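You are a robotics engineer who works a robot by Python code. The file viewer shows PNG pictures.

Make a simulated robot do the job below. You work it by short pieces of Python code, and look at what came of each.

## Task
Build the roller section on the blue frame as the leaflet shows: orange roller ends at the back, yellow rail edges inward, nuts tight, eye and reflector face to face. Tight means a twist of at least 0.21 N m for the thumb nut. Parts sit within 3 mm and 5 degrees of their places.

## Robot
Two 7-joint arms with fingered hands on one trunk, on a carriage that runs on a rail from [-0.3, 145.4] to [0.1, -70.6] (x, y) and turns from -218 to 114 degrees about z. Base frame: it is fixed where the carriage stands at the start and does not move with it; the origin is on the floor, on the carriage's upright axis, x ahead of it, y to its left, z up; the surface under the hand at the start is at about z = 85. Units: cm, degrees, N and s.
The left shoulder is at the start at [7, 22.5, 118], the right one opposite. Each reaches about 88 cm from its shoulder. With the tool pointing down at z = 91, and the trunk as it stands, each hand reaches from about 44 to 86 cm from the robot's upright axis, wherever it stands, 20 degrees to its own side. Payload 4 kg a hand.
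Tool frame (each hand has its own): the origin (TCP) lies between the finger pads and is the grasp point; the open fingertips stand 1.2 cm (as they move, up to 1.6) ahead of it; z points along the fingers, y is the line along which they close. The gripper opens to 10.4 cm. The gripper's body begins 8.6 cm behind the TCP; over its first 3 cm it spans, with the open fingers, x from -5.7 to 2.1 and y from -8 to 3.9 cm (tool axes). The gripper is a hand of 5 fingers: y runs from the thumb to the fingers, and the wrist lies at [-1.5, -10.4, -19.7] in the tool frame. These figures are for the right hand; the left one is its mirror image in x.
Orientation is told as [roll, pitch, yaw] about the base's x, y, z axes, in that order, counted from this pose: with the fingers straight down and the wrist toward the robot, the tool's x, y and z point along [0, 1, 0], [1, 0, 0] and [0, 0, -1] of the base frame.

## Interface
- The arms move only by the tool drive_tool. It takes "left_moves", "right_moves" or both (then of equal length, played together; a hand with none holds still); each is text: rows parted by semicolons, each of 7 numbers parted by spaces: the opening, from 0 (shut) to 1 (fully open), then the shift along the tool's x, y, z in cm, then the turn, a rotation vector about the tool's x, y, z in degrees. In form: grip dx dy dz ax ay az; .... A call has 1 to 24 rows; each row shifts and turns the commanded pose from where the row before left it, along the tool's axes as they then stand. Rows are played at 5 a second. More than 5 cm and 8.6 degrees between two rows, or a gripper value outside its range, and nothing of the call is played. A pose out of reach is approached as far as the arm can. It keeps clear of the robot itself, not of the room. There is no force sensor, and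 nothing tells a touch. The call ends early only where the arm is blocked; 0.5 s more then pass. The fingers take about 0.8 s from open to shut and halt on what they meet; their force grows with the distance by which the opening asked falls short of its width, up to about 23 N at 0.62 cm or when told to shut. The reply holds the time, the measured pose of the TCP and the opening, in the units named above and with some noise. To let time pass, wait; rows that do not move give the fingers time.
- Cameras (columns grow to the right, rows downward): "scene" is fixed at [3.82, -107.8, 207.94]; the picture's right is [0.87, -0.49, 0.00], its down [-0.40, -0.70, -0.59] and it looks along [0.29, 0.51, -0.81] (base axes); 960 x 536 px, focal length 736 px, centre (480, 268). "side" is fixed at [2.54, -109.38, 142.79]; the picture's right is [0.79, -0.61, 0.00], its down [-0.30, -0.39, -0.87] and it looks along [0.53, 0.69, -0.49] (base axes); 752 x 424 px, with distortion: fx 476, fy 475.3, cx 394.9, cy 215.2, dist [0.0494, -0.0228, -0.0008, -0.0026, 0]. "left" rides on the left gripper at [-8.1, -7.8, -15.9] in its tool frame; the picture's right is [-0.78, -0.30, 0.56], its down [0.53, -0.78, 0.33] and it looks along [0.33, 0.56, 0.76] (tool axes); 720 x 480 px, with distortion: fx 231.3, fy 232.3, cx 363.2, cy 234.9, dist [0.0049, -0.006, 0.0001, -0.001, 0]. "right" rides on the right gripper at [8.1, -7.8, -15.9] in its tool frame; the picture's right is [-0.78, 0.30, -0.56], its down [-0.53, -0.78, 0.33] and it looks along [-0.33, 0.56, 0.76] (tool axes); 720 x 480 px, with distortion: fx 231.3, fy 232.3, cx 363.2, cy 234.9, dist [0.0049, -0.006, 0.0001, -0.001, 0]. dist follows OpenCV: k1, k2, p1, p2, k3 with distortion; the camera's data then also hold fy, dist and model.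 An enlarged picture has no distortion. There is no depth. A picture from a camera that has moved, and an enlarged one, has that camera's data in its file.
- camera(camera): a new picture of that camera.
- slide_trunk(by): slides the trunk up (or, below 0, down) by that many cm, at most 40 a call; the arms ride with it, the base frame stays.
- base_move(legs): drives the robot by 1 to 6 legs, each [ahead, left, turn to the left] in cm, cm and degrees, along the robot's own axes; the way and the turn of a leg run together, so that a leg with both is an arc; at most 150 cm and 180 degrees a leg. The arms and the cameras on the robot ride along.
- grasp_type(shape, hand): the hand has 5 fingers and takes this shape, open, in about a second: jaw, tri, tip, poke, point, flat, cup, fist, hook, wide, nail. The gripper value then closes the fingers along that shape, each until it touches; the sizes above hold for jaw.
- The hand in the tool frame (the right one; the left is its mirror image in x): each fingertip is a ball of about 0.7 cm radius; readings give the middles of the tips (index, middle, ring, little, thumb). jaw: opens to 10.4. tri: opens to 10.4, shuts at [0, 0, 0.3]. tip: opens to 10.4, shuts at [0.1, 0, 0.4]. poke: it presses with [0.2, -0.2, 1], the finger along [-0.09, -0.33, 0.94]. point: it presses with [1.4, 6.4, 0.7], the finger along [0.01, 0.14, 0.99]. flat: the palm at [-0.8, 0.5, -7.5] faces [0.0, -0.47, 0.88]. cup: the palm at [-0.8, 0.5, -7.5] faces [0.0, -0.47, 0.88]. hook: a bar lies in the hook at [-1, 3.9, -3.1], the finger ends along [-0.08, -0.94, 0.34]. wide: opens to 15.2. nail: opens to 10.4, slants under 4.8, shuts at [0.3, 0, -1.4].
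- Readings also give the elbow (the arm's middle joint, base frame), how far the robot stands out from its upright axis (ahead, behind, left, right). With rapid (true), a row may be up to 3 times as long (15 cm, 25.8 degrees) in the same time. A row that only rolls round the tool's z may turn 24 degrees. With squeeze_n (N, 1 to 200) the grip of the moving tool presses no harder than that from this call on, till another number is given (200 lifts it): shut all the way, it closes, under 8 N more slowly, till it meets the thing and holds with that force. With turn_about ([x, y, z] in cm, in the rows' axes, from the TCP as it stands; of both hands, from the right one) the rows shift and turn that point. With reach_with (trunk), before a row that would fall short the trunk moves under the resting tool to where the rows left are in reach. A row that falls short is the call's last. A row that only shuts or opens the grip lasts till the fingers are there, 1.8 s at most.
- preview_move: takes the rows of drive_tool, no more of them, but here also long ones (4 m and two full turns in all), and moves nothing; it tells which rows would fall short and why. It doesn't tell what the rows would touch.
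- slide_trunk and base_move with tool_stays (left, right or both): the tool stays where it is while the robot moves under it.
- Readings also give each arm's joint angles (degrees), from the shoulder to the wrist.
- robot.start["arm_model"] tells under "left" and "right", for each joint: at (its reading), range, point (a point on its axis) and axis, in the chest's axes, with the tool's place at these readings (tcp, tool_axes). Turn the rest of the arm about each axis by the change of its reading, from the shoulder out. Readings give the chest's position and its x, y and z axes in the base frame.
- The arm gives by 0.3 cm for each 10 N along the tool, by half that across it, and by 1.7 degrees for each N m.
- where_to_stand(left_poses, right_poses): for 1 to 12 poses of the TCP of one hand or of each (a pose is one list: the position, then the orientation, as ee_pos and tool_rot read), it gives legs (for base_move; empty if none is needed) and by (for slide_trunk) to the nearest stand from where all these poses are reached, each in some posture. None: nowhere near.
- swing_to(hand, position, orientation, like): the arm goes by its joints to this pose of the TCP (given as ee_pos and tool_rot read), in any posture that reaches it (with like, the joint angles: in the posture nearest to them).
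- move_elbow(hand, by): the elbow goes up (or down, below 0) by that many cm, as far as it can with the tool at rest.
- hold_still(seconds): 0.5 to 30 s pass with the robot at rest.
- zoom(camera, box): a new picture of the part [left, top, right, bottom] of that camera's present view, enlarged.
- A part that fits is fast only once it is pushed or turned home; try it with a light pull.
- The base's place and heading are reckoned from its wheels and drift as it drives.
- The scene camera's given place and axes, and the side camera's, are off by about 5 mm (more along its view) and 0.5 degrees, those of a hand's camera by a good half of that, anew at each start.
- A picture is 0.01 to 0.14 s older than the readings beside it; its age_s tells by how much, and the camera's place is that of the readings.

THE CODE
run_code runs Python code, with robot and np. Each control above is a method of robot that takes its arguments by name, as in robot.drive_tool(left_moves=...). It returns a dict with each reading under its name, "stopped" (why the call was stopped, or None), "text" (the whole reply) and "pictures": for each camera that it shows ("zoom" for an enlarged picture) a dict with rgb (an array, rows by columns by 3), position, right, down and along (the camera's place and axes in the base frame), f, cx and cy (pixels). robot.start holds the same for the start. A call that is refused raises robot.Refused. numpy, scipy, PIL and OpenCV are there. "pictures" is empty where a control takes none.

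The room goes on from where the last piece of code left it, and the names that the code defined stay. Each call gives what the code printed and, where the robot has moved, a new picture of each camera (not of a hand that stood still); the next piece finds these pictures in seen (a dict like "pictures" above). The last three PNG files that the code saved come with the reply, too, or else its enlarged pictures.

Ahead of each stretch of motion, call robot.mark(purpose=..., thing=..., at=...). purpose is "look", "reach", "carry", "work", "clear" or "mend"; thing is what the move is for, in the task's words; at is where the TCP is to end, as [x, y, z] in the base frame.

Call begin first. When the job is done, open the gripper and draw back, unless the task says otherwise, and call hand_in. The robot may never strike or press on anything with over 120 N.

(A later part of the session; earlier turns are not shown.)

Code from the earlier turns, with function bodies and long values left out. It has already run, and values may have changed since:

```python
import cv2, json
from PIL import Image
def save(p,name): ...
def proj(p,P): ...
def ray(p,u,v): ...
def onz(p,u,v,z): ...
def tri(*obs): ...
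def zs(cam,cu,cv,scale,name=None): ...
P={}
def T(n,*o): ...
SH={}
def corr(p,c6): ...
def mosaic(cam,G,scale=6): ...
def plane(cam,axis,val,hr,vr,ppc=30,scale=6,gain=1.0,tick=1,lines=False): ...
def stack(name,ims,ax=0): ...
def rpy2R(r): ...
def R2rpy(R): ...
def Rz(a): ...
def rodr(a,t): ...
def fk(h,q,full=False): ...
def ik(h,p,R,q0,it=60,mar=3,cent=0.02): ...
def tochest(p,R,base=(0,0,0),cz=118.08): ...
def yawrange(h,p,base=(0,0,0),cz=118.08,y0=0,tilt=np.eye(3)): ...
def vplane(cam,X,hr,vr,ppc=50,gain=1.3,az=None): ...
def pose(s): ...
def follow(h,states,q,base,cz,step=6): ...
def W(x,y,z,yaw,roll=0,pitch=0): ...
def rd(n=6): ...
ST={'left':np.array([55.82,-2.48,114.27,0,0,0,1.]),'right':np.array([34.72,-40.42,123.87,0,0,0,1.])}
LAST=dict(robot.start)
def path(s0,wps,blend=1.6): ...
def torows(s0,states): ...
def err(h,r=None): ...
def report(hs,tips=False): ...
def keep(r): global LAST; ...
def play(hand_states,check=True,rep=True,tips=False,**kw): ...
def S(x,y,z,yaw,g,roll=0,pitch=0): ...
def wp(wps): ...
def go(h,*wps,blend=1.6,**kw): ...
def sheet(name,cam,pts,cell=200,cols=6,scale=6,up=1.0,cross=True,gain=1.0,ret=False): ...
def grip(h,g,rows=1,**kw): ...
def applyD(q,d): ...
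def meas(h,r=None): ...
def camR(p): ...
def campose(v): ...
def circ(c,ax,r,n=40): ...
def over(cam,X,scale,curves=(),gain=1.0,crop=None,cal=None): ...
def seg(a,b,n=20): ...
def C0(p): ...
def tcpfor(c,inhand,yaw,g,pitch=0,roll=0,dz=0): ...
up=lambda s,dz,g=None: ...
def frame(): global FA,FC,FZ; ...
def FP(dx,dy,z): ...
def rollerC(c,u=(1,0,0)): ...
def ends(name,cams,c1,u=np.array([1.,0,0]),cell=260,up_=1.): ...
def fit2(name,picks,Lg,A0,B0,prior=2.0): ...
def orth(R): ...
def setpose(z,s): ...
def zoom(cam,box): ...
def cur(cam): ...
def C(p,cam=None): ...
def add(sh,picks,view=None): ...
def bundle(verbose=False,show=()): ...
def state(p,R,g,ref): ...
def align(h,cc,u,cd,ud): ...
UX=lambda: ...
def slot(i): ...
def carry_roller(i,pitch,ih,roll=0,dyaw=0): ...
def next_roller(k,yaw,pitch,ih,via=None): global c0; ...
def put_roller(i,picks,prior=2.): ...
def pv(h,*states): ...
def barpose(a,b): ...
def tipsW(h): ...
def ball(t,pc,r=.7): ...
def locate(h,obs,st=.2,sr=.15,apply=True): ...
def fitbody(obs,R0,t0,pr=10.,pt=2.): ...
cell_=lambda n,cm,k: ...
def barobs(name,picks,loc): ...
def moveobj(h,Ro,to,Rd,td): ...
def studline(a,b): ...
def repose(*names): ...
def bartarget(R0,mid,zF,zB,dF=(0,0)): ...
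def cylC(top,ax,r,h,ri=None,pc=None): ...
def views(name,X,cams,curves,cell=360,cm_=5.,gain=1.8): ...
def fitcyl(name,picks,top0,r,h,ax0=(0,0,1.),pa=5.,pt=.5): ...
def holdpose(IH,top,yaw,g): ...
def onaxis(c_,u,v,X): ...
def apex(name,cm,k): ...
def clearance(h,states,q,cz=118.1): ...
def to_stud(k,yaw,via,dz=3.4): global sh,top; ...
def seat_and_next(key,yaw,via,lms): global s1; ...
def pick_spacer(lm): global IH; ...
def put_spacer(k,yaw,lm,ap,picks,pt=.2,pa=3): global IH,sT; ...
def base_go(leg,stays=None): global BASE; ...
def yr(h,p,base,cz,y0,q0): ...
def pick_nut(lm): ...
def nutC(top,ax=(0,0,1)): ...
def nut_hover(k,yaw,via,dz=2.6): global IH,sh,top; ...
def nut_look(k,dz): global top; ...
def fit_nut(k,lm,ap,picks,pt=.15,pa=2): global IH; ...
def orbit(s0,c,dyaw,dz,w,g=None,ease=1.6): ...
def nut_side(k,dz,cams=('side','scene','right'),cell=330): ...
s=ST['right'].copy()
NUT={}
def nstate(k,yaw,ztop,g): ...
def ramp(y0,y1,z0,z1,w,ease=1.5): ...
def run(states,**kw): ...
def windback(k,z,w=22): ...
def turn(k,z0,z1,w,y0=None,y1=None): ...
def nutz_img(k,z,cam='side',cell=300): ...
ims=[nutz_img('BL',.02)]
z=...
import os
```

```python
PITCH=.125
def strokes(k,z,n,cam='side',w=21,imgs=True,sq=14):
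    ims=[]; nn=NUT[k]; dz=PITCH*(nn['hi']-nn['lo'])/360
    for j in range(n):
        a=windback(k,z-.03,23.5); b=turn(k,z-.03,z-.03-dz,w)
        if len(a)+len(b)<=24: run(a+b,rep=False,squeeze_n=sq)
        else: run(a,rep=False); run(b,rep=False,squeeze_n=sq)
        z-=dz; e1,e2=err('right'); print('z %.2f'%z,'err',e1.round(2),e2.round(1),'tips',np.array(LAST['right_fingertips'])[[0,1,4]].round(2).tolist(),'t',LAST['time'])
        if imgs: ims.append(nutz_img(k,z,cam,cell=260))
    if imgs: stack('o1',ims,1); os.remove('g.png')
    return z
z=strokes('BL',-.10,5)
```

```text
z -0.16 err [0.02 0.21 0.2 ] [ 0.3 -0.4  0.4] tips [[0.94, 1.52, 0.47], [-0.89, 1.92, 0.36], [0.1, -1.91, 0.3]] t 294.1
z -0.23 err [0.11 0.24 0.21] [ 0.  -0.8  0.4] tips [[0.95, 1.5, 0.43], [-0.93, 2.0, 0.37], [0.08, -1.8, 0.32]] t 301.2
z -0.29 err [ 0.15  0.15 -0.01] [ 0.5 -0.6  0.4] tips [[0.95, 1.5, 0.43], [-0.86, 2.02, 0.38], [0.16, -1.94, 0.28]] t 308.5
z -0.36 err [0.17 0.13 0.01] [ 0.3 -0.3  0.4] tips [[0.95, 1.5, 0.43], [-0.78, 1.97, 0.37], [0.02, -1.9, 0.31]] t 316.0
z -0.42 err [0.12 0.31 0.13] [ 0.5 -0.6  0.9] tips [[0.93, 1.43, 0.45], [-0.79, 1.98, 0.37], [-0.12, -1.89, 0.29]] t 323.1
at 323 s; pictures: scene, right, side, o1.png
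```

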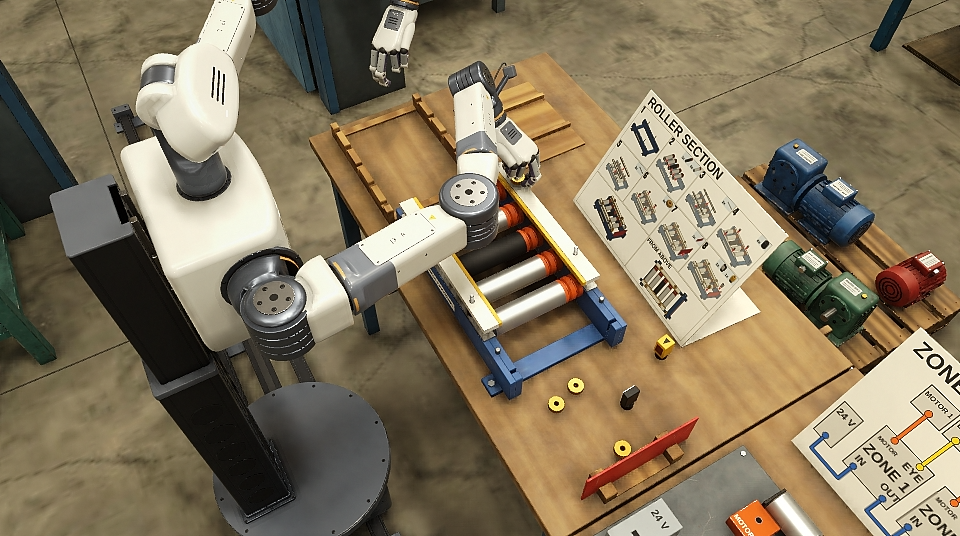

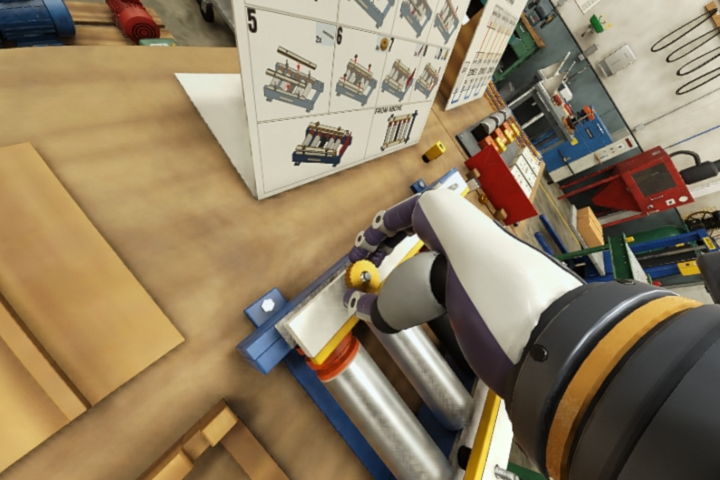

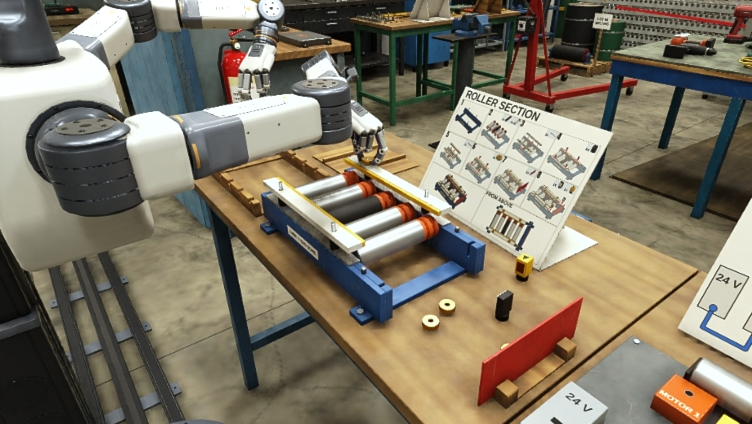

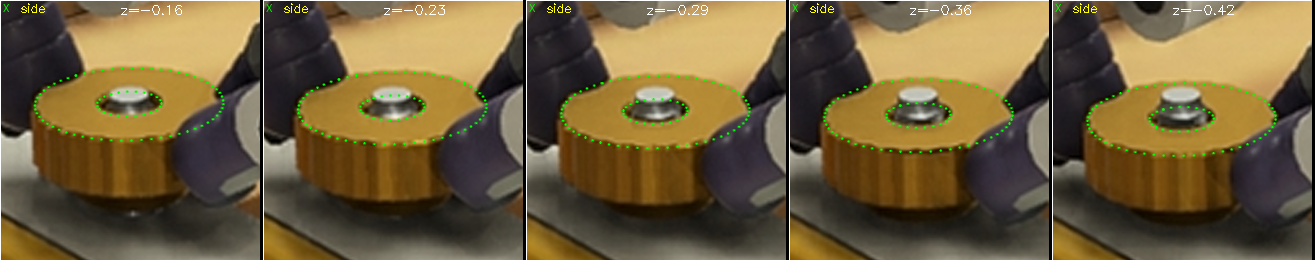

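```python
robot.mark(purpose='work',thing='thumb nut',at=list(ST['right'][:3]))
z=strokes('BL',z,1)
print(LAST['text'][:1500])
```

```text
z -0.48 err [0.2  0.37 0.05] [ 0.3 -0.6  1.2] tips [[0.98, 1.37, 0.28], [-0.82, 2.1, 0.45], [-0.16, -1.81, 0.25]] t 330.1
time: 330.1
left_ee_pos: [50.13, 13.08, 106.93]
left_tool_rot: [0.2, -0.3, -142.9]
left_finger_gap: 4.92
left_shape: tri
left_fingertips: [[-0.84, 3.24, 0.36], [0.84, 3.18, 0.41], [2.47, -0.7, -5.64], [3.6, -0.82, -6.09], [0.03, -3.32, 0.3]]
left_joint angles: [113.7, 50.8, -115.6, 72.7, -42.2, 108.4, 60.1]
left_elbow: [28.18, 26.59, 127.16]
right_ee_pos: [62.83, -19.78, 98.04]
right_tool_rot: [0.7, 0.0, -64.8]
right_finger_gap: 2.04
right_shape: tri
right_fingertips: [[0.98, 1.37, 0.28], [-0.82, 2.1, 0.45], [-2.48, -0.47, -6.58], [-3.69, -0.52, -7.13], [-0.16, -1.81, 0.25]]
right_joint angles: [89.5, -4.7, -90.8, 59.0, 59.4, -110.6, 123.6]
right_elbow: [40.77, -39.35, 118.43]
right joints allow a turn about the tool's z of: [30.0, -200.0]
trunk travel left (down, up): [-67.8, 26.2]
robot x, y, heading: [-0.44, -21.56, 0.2]
stands out: [66.5, 22.8, 188.8, 71.2]
chest position: [0.25, -21.32, 118.82]
chest axes: [[1.0, 0.0018, -0.0011], [-0.0018, 1.0, -0.0019], [0.0011, 0.0019, 1.0]]
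at 330 s; pictures: scene, side, o1.png
```

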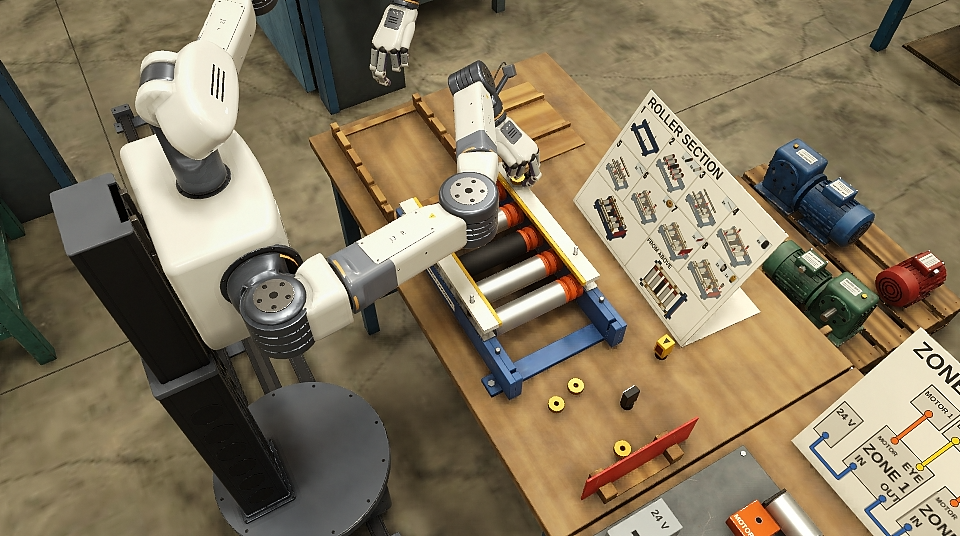

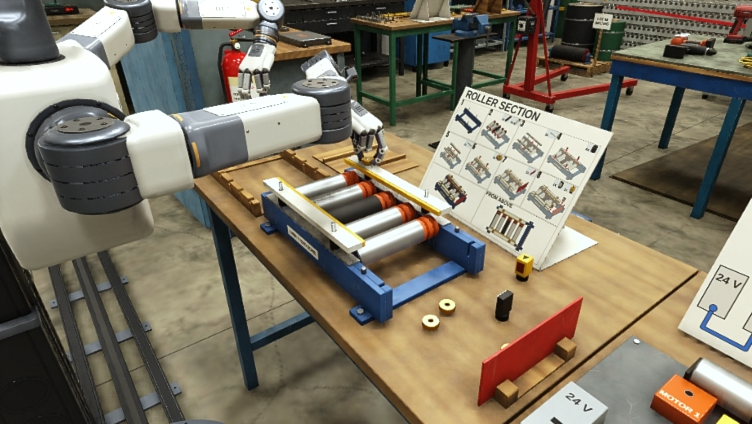

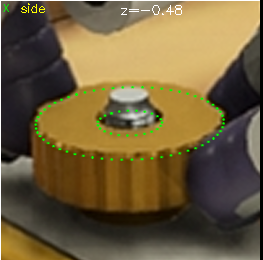

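```python
nut_side('BL',z,cell=420)
```

```text
at 330 s; pictures: g.png
```

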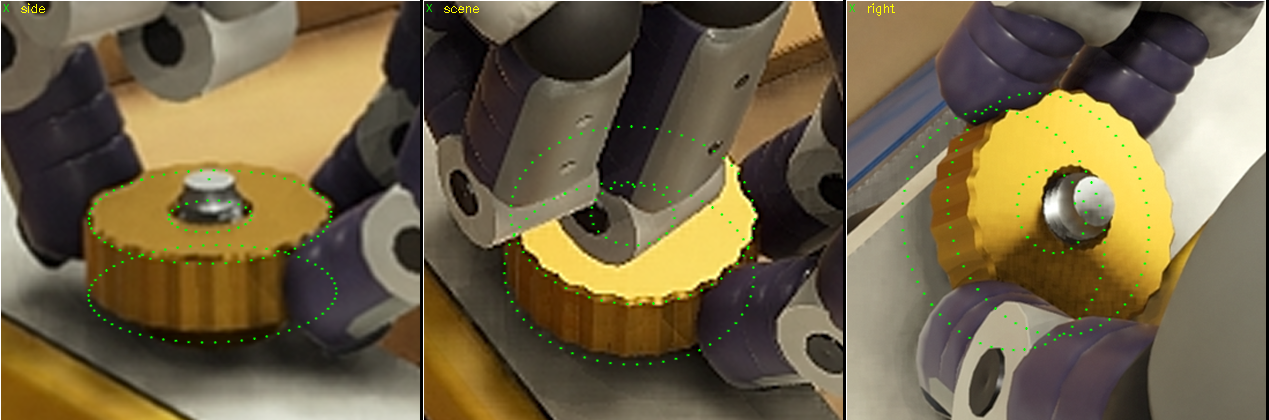

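```python
def nutref(k,cam='side',cell=420):
    views('g',P['s'+k]-[0,0,.6],[cam],[],cell=cell,cm_=4,gain=1.2); im=np.array(Image.open('g.png'))[:cell,:cell].copy(); os.remove('g.png'); return im
r0=nutref('BL')
z1=strokes('BL',z,1,imgs=False,sq=200)
r1=nutref('BL')
d=np.clip(128+2*(r1.astype(int)-r0),0,255).astype(np.uint8)
stack('o1',[r0,r1,d],1)
```

```text
z -0.55 err [ 0.67 -0.22  0.15] [ 0.4 -1.   0.5] tips [[0.81, 0.74, 0.34], [-1.03, 1.36, 0.3], [1.23, 0.44, -0.3]] t 337.6
at 338 s; pictures: scene, right, side, o1.png
```

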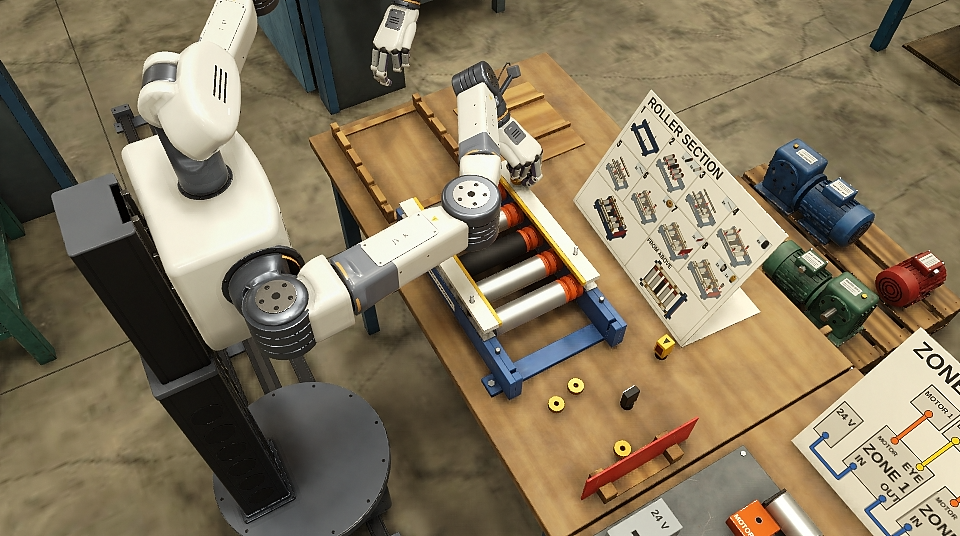

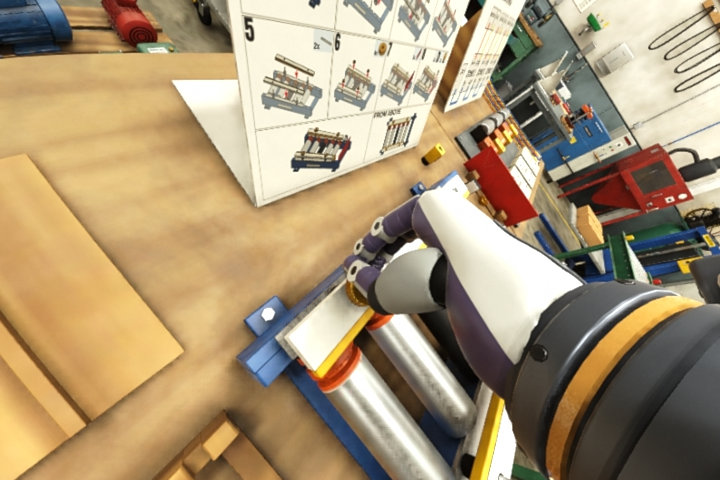

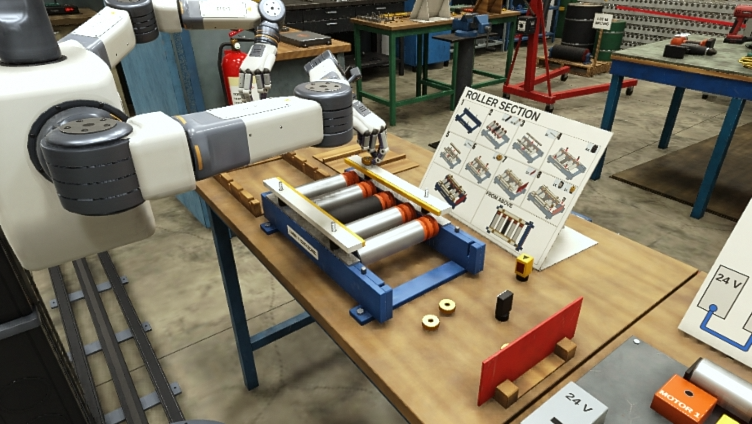

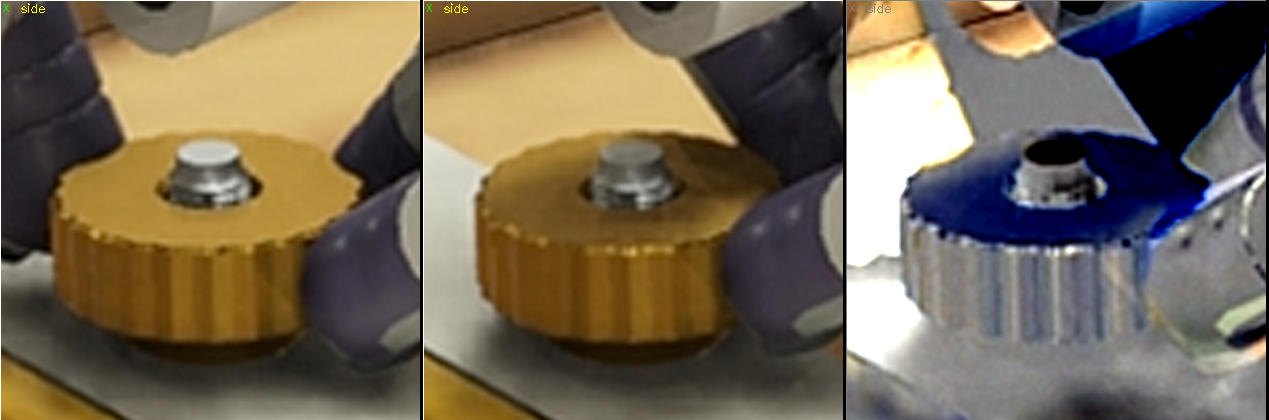

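```python
def avgread(h='right',n=12):
    E=[];T=[];J=[]
    for i in range(n):
        r=robot.camera(camera='side')
        if h+'_ee_pos' not in r: return None
        e1,e2=err(h,r); E.append(np.r_[e1,e2]); T.append(np.array(r[h+'_fingertips'])[[0,1,4]]); J.append(r[h+'_joint angles'])
    E=np.array(E); return E.mean(0),E.std(0),np.mean(T,0),np.mean(J,0),r['time']
r=robot.camera(camera='side'); print(r.keys())
print(avgread())
```

```text
dict_keys(['stopped', 'text', 'taken', 'pictures'])
None
at 338 s; pictures: none, as the robot has not moved
```

```python
def rd(tag,n=0):
    E=[np.r_[err('right')]]
    for i in range(n): keep(robot.hold_still(seconds=.5)); E.append(np.r_[err('right')])
    E=np.array(E); print(tag,E.mean(0).round(2),'yaws',E[:,5].round(2),'tips',np.array(LAST['right_fingertips'])[[0,1,4]].round(2).tolist(),LAST['right_joint angles'])
robot.mark(purpose='work',thing='thumb nut',at=list(ST['right'][:3]))
zt=-.5
s=nstate('BL',-66,zt,.42)
st=[s]+[nstate('BL',y,zz,.42) for y,zz in ramp(-66,-26,zt,zt,20)]
run(st,rep=False); rd('open')
r2=nutref('BL')
run([nstate('BL',-26,zt,0)],rep=False,squeeze_n=200); rd('closed')
nut_side('BL',-.45,cell=420)
```

```text
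open [-0.08 -0.02 -0.03  0.23 -0.44  0.5 ] yaws [0.5] tips [[0.89, 2.94, 0.4], [-0.89, 2.88, 0.39], [0.01, -3.04, 0.27]] [90.2, 8.8, -92.6, 81.6, 53.8, -92.7, 98.5]
closed [-0.   -0.14 -0.04  0.36 -0.4   0.1 ] yaws [0.1] tips [[0.95, 1.56, 0.41], [-0.98, 1.58, 0.43], [-0.02, -2.09, 0.3]] [90.2, 8.8, -92.6, 81.6, 53.8, -92.8, 98.8]
at 342 s; pictures: scene, right, side, g.png
```

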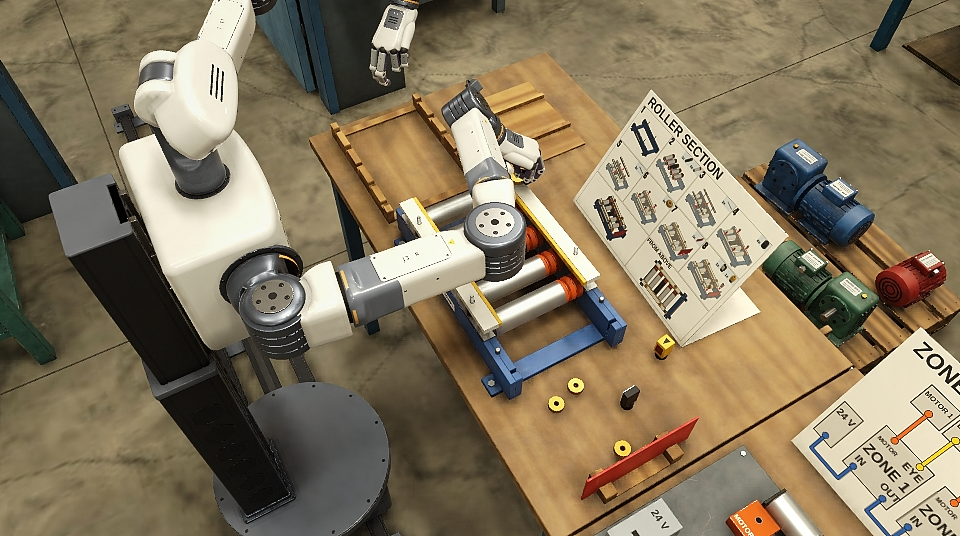

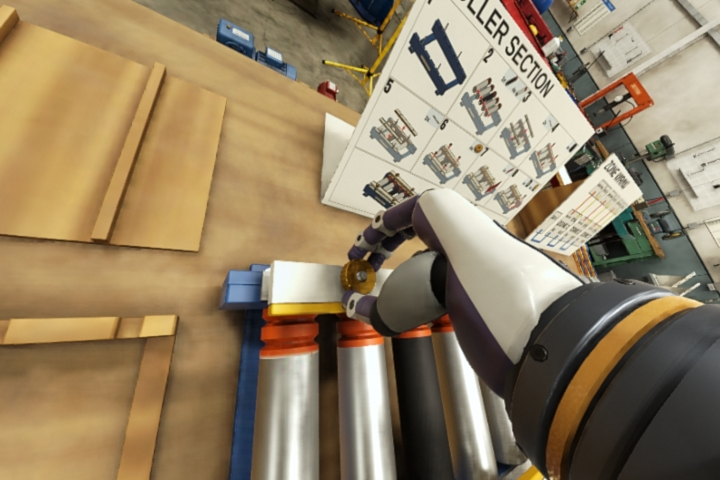

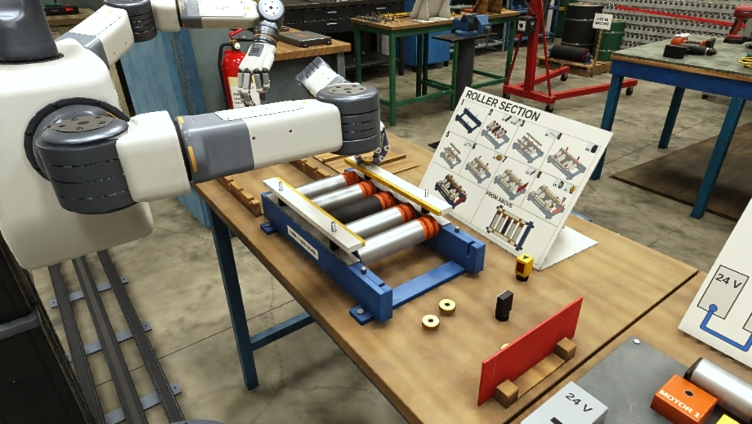

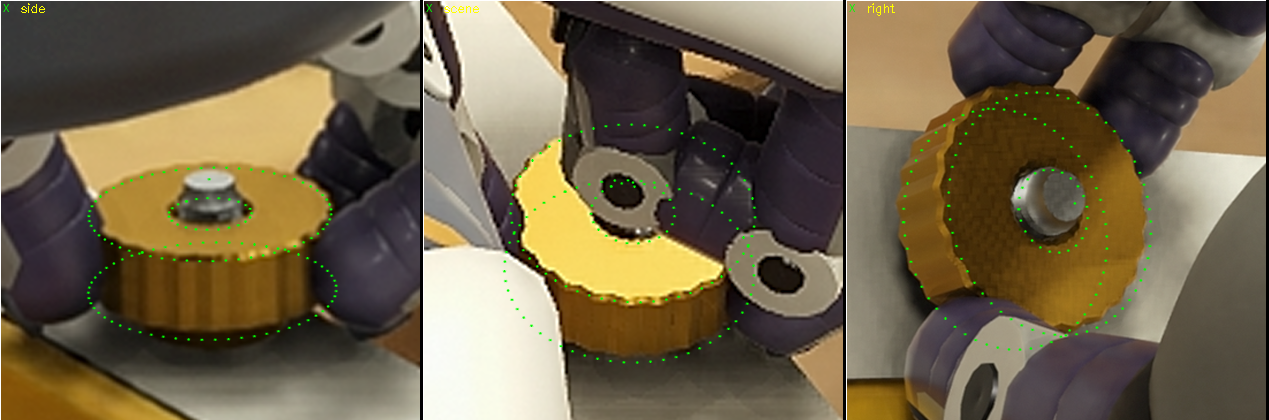

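```python
run([nstate('BL',y,zz,0) for y,zz in ramp(-26,-51,zt,zt,7)],rep=False,squeeze_n=200); rd('loaded',1)
r3=nutref('BL')
d=np.clip(128+2*(r3.astype(int)-r2),0,255).astype(np.uint8)
stack('o1',[r2,r3,d],1)
```

```text
loaded [-0.09 -0.13 -0.01  0.11 -0.3   0.6 ] yaws [0.6 0.6] tips [[1.02, 1.43, 0.46], [-1.13, 1.51, 0.37], [-0.32, -2.08, 0.19]] [89.0, 0.6, -90.7, 69.2, 55.9, -106.0, 114.6]
at 345 s; pictures: scene, right, side, o1.png
```

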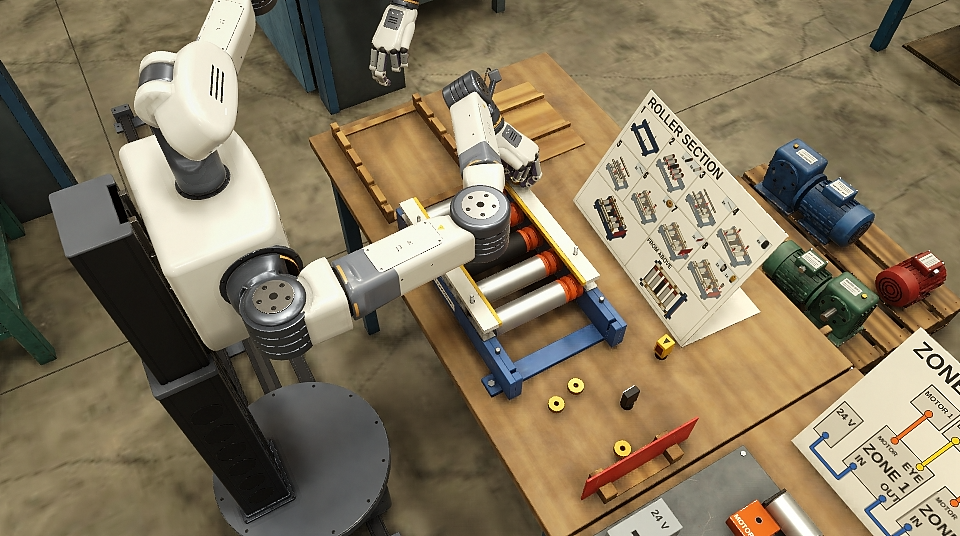

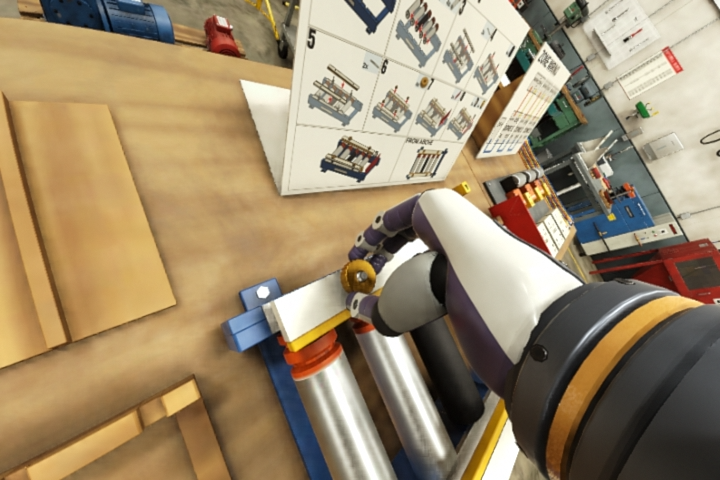

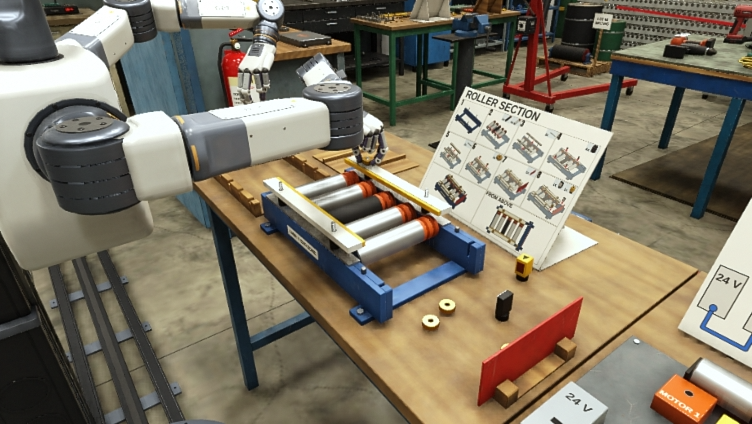

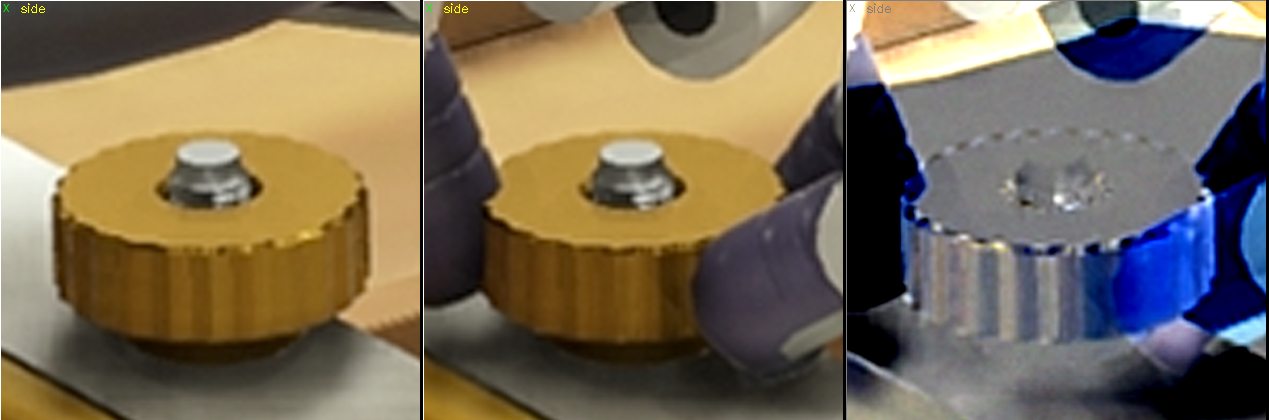

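```python
from scipy.ndimage import map_coordinates, gaussian_filter1d
def kprof(im,c_,k,ztop,lo=-55,hi=25):
    pc=C(c_); ctr=P['s'+k]+[0,0,ztop]; a0=np.degrees(np.arctan2(*(pc['position']-ctr)[[1,0]]))
    an=np.arange(lo,hi,.25); g=im.astype(float).sum(2); out=[]
    for dz in np.linspace(-.3,-.75,10):
        X=ctr+np.c_[1.47*np.cos(np.radians(a0+an)),1.47*np.sin(np.radians(a0+an)),np.full(len(an),dz)]
        uv=proj(pc,X)-.5; out.append(map_coordinates(g,[uv[:,1],uv[:,0]],order=1))
    return an,np.mean(out,0)
c_=dict(SH['gside']['cells']['X'])
import matplotlib; matplotlib.use('Agg'); import matplotlib.pyplot as plt
plt.figure(figsize=(10,4))
for nm,im in dict(r0=r0,r1=r1,r2=r2,r3=r3).items():
    an,pf=kprof(im,c_,'BL',-.43); q=np.log(pf); q=q-gaussian_filter1d(q,30); plt.plot(an,q,label=nm)
    w=np.hanning(len(an)); Ns=np.arange(16,36); A=[abs((q*w*np.exp(-1j*np.radians(an)*N)).sum()) for N in Ns]
    print(nm,Ns[np.argmax(A)],np.degrees(-np.angle((q*w*np.exp(-1j*np.radians(an)*24)).sum()))/24)
plt.legend(); plt.savefig('k.png')
```

```text
Traceback (most recent call last):
  File "code111", line 11, in <module>
    import matplotlib; matplotlib.use('Agg'); import matplotlib.pyplot as plt
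    ^^^^^^^^^^^^^^^^^
ModuleNotFoundError: No module named 'matplotlib'
at 345 s; pictures: none, as the robot has not moved
```

```python
def kphase(im,c_,k,ztop,lo=-55,hi=25,N=24):
    an,pf=kprof(im,c_,k,ztop,lo,hi); q=np.log(pf); q=q-gaussian_filter1d(q,30); w=np.hanning(len(an))
    Ns=np.arange(16,36); A=[abs((q*w*np.exp(-1j*np.radians(an)*n)).sum()) for n in Ns]
    return Ns[np.argmax(A)],round(np.degrees(-np.angle((q*w*np.exp(-1j*np.radians(an)*N)).sum()))/N,2),q
rows=[]
for nm,im in dict(r0=r0,r1=r1,r2=r2,r3=r3).items():
    n_,ph,q=kphase(im,c_,'BL',-.43); print(nm,n_,ph); rows.append(np.repeat(np.repeat(np.clip(128+q*500,0,255)[None,:,None],40,0),3,2).astype(np.uint8))
Image.fromarray(np.vstack(rows)).resize((960,240)).save('k.png')
def toprect(k,ztop,cam='right',size=400,half=1.7,ctr=None):
    X=P['s'+k]+[0,0,ztop] if ctr is None else ctr
    pc=C(cur(cam)); uv=proj(pc,X[None])[0]; zz=zs(cam,uv[0],uv[1],6); pz=C(zz)
    g=np.linspace(half,-half,size); XX,YY=np.meshgrid(g,g,indexing='ij'); Q=X+np.stack([XX,YY,0*XX],-1).reshape(-1,3)
    u=(proj(pz,Q)-.5).reshape(size,size,2).astype(np.float32); return cv2.remap(zz['rgb'],u[...,0],u[...,1],cv2.INTER_CUBIC)
t3=toprect('BL',-.43,size=600); Image.fromarray(t3).save('t.png')
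```

```text
r0 23 3.64
r1 21 1.76
r2 23 3.25
r3 20 -3.27
at 345 s; pictures: k.png, t.png
```

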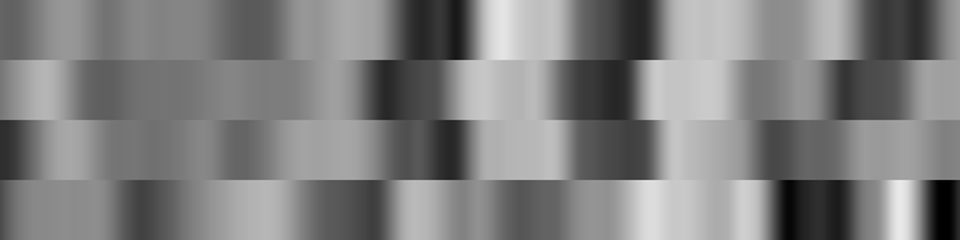

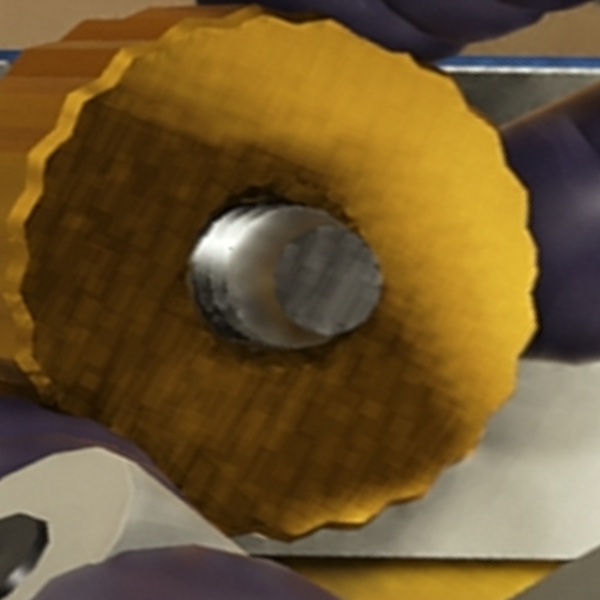

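```python
def kph(k,zt_=-.43,lo=-55,hi=15):
    im=nutref(k); c_=dict(SH['gside']['cells']['X']); n_,ph,q=kphase(im,c_,k,zt_,lo,hi); return ph,im,q
p3,_,q3=kph('BL',lo=-50,hi=5)
run([nstate('BL',y,zz,0) for y,zz in ramp(-51,-61,zt,zt,7)],rep=False,squeeze_n=200); rd('loaded')
p4,r4,q4=kph('BL',lo=-50,hi=5); print(p3,p4)
t4=toprect('BL',-.43,size=600); stack('t',[t3,t4],1); stack('o1',[r3,r4],1)
```

```text
loaded [ 0.55 -0.57 -0.04  0.19 -0.35 -0.1 ] yaws [-0.1] tips [[0.69, 0.82, 0.37], [-0.83, 0.96, 0.32], [1.48, 0.32, -0.43]] [89.3, -2.7, -90.8, 61.9, 58.2, -109.4, 120.7]
-3.69 -5.55
at 346 s; pictures: scene, right, side, t.png, o1.png
```

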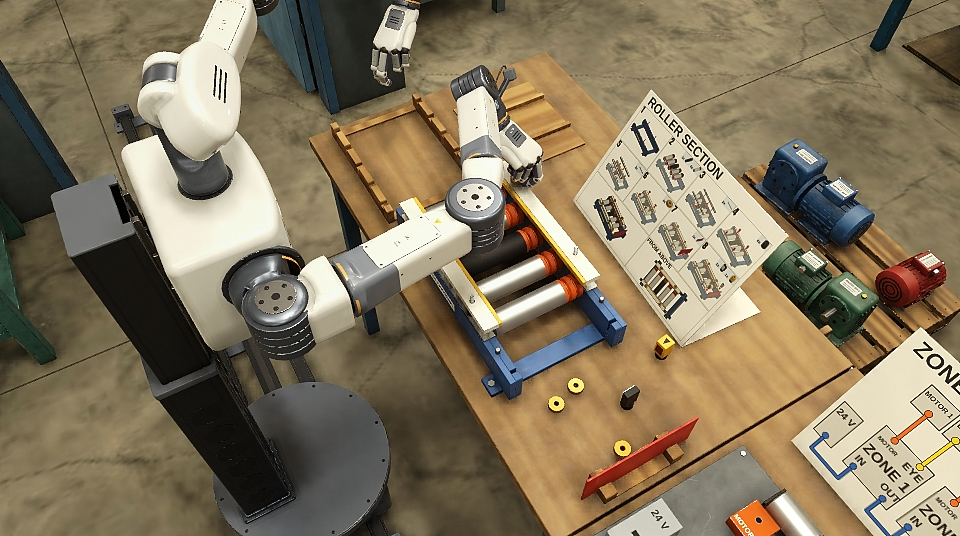

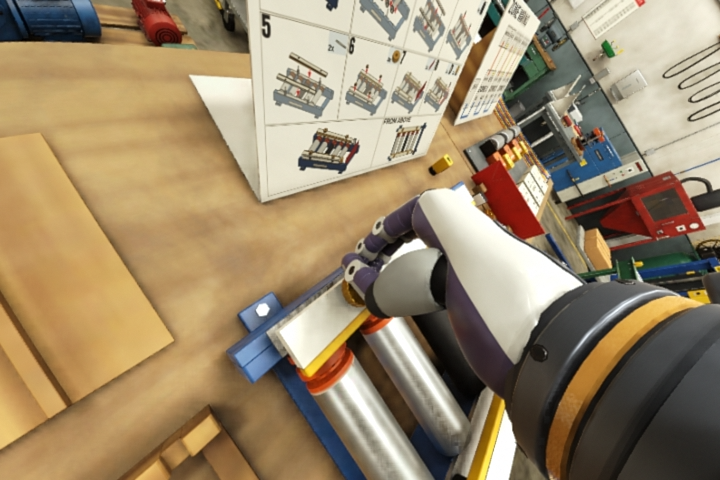

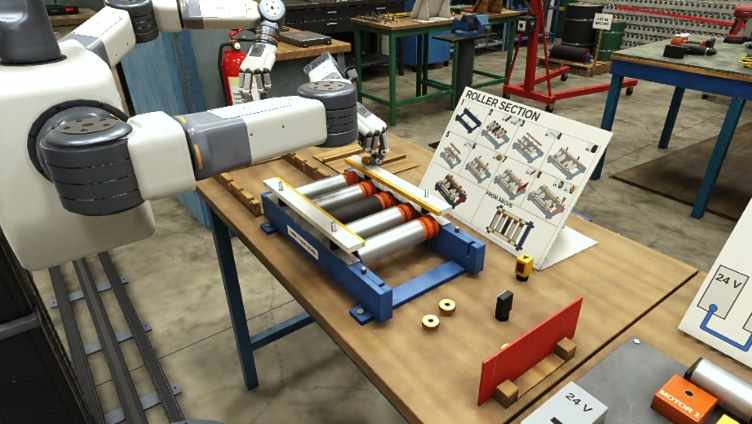

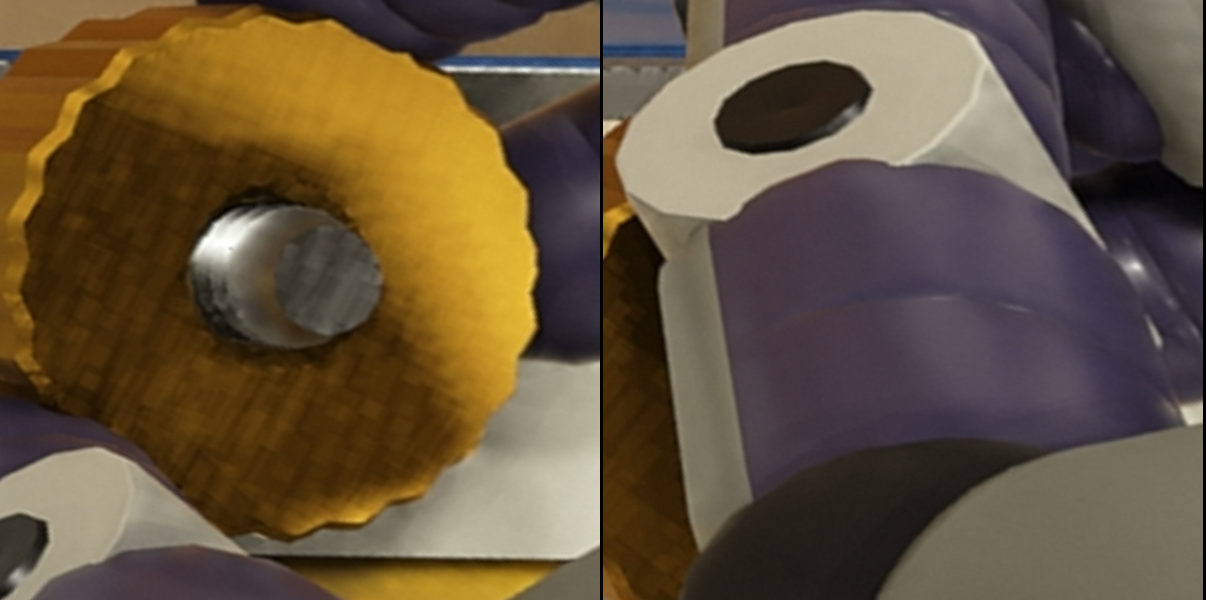

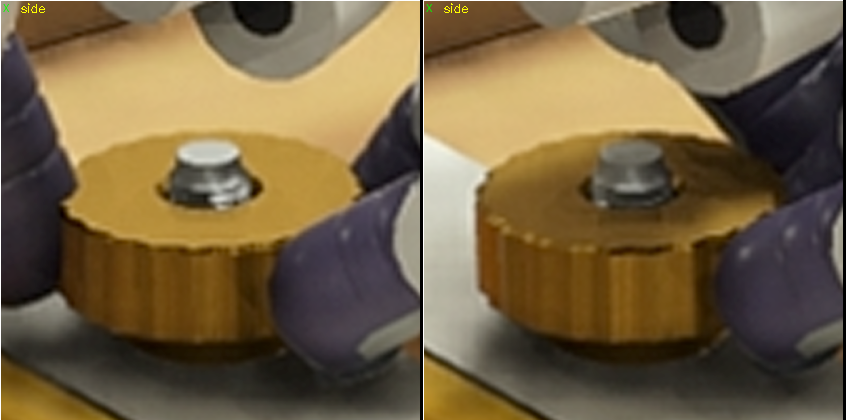

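```python
robot.mark(purpose='clear',thing='thumb nut',at=list(ST['right'][:3]))
grip('right',.42,rep=False); rd('open',1)
p5,r5,q5=kph('BL',lo=-50,hi=5); print(p5)
t5=toprect('BL',-.43,size=600); stack('t',[t3,t5],1)
nut_side('BL',-.43,cell=420)
```

```text
open [ 0.   -0.01  0.01  0.11 -0.4   0.5 ] yaws [0.5 0.5] tips [[0.94, 2.77, 0.45], [-0.92, 2.94, 0.41], [0.03, -3.05, 0.33]] [89.3, -2.9, -90.7, 62.6, 58.4, -109.7, 121.0]
-4.72
at 348 s; pictures: scene, right, side, t.png, g.png
```

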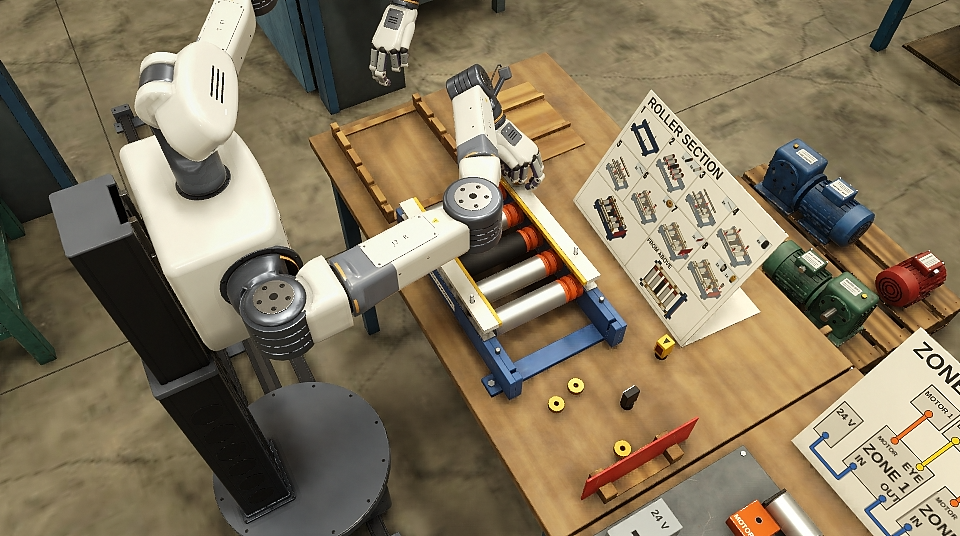

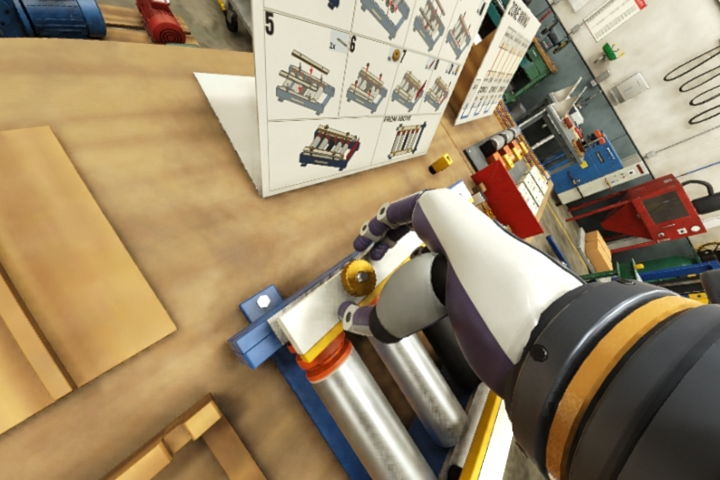

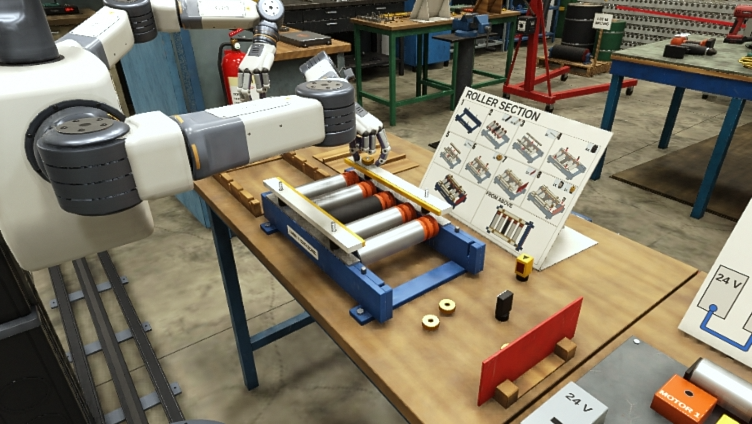

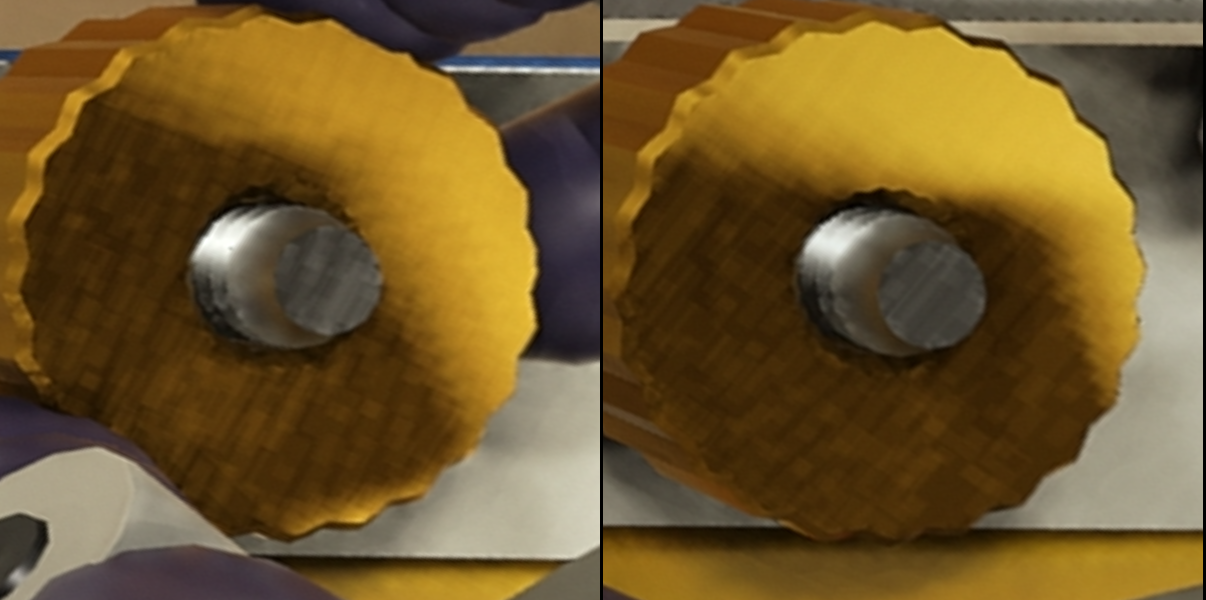

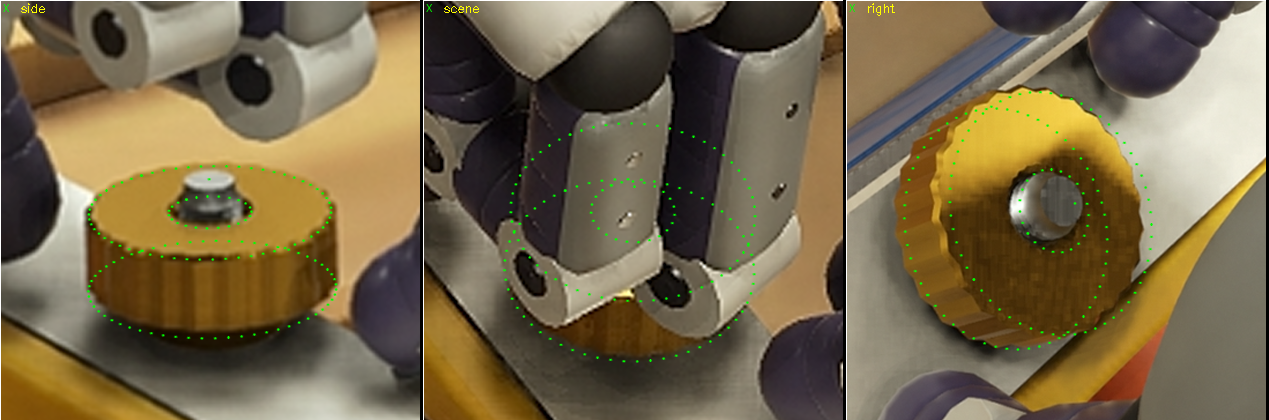

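```python
robot.mark(purpose='work',thing='thumb nut',at=list(nstate('BL',-50,-.68,0)[:3]))
zt=-.68
run([nstate('BL',y,zz,.42) for y,zz in ramp(-61,-26,-.5,zt,20)]+[nstate('BL',-26,zt,0)],rep=False,squeeze_n=200); rd('closed')
print(kph('BL',lo=-50,hi=5)[0])
ims=[]
for y0,y1 in [(-26,-36),(-36,-46)]:
    run([nstate('BL',y,zz,0) for y,zz in ramp(y0,y1,zt,zt,7)],rep=False,squeeze_n=200); rd('y%d'%y1)
    p,r_,q=kph('BL',lo=-50,hi=5); print(p); ims.append(r_)
stack('o1',[r5]+ims,1)
```

```text
closed [-0.28  0.05  0.04  0.   -0.22  0.4 ] yaws [0.4] tips [[0.8, 1.47, 0.4], [-1.04, 1.3, 0.34], [-0.11, -1.52, 0.18]] [90.0, 8.7, -92.8, 81.8, 53.5, -92.9, 98.7]
-4.58
y-36 [-0.26  0.06  0.05  0.02 -0.14  0.6 ] yaws [0.6] tips [[0.97, 1.32, 0.37], [-1.08, 1.23, 0.26], [-0.27, -1.5, 0.22]] [89.3, 5.5, -91.9, 77.3, 54.1, -98.5, 105.3]
-4.7
y-46 [-0.34  0.08  0.05  0.07 -0.21  0.7 ] yaws [0.7] tips [[0.97, 1.32, 0.37], [-1.08, 1.23, 0.26], [-0.51, -1.34, 0.22]] [88.6, 2.3, -90.9, 72.4, 54.7, -103.8, 111.8]
-6.31
at 354 s; pictures: scene, right, side, o1.png
```

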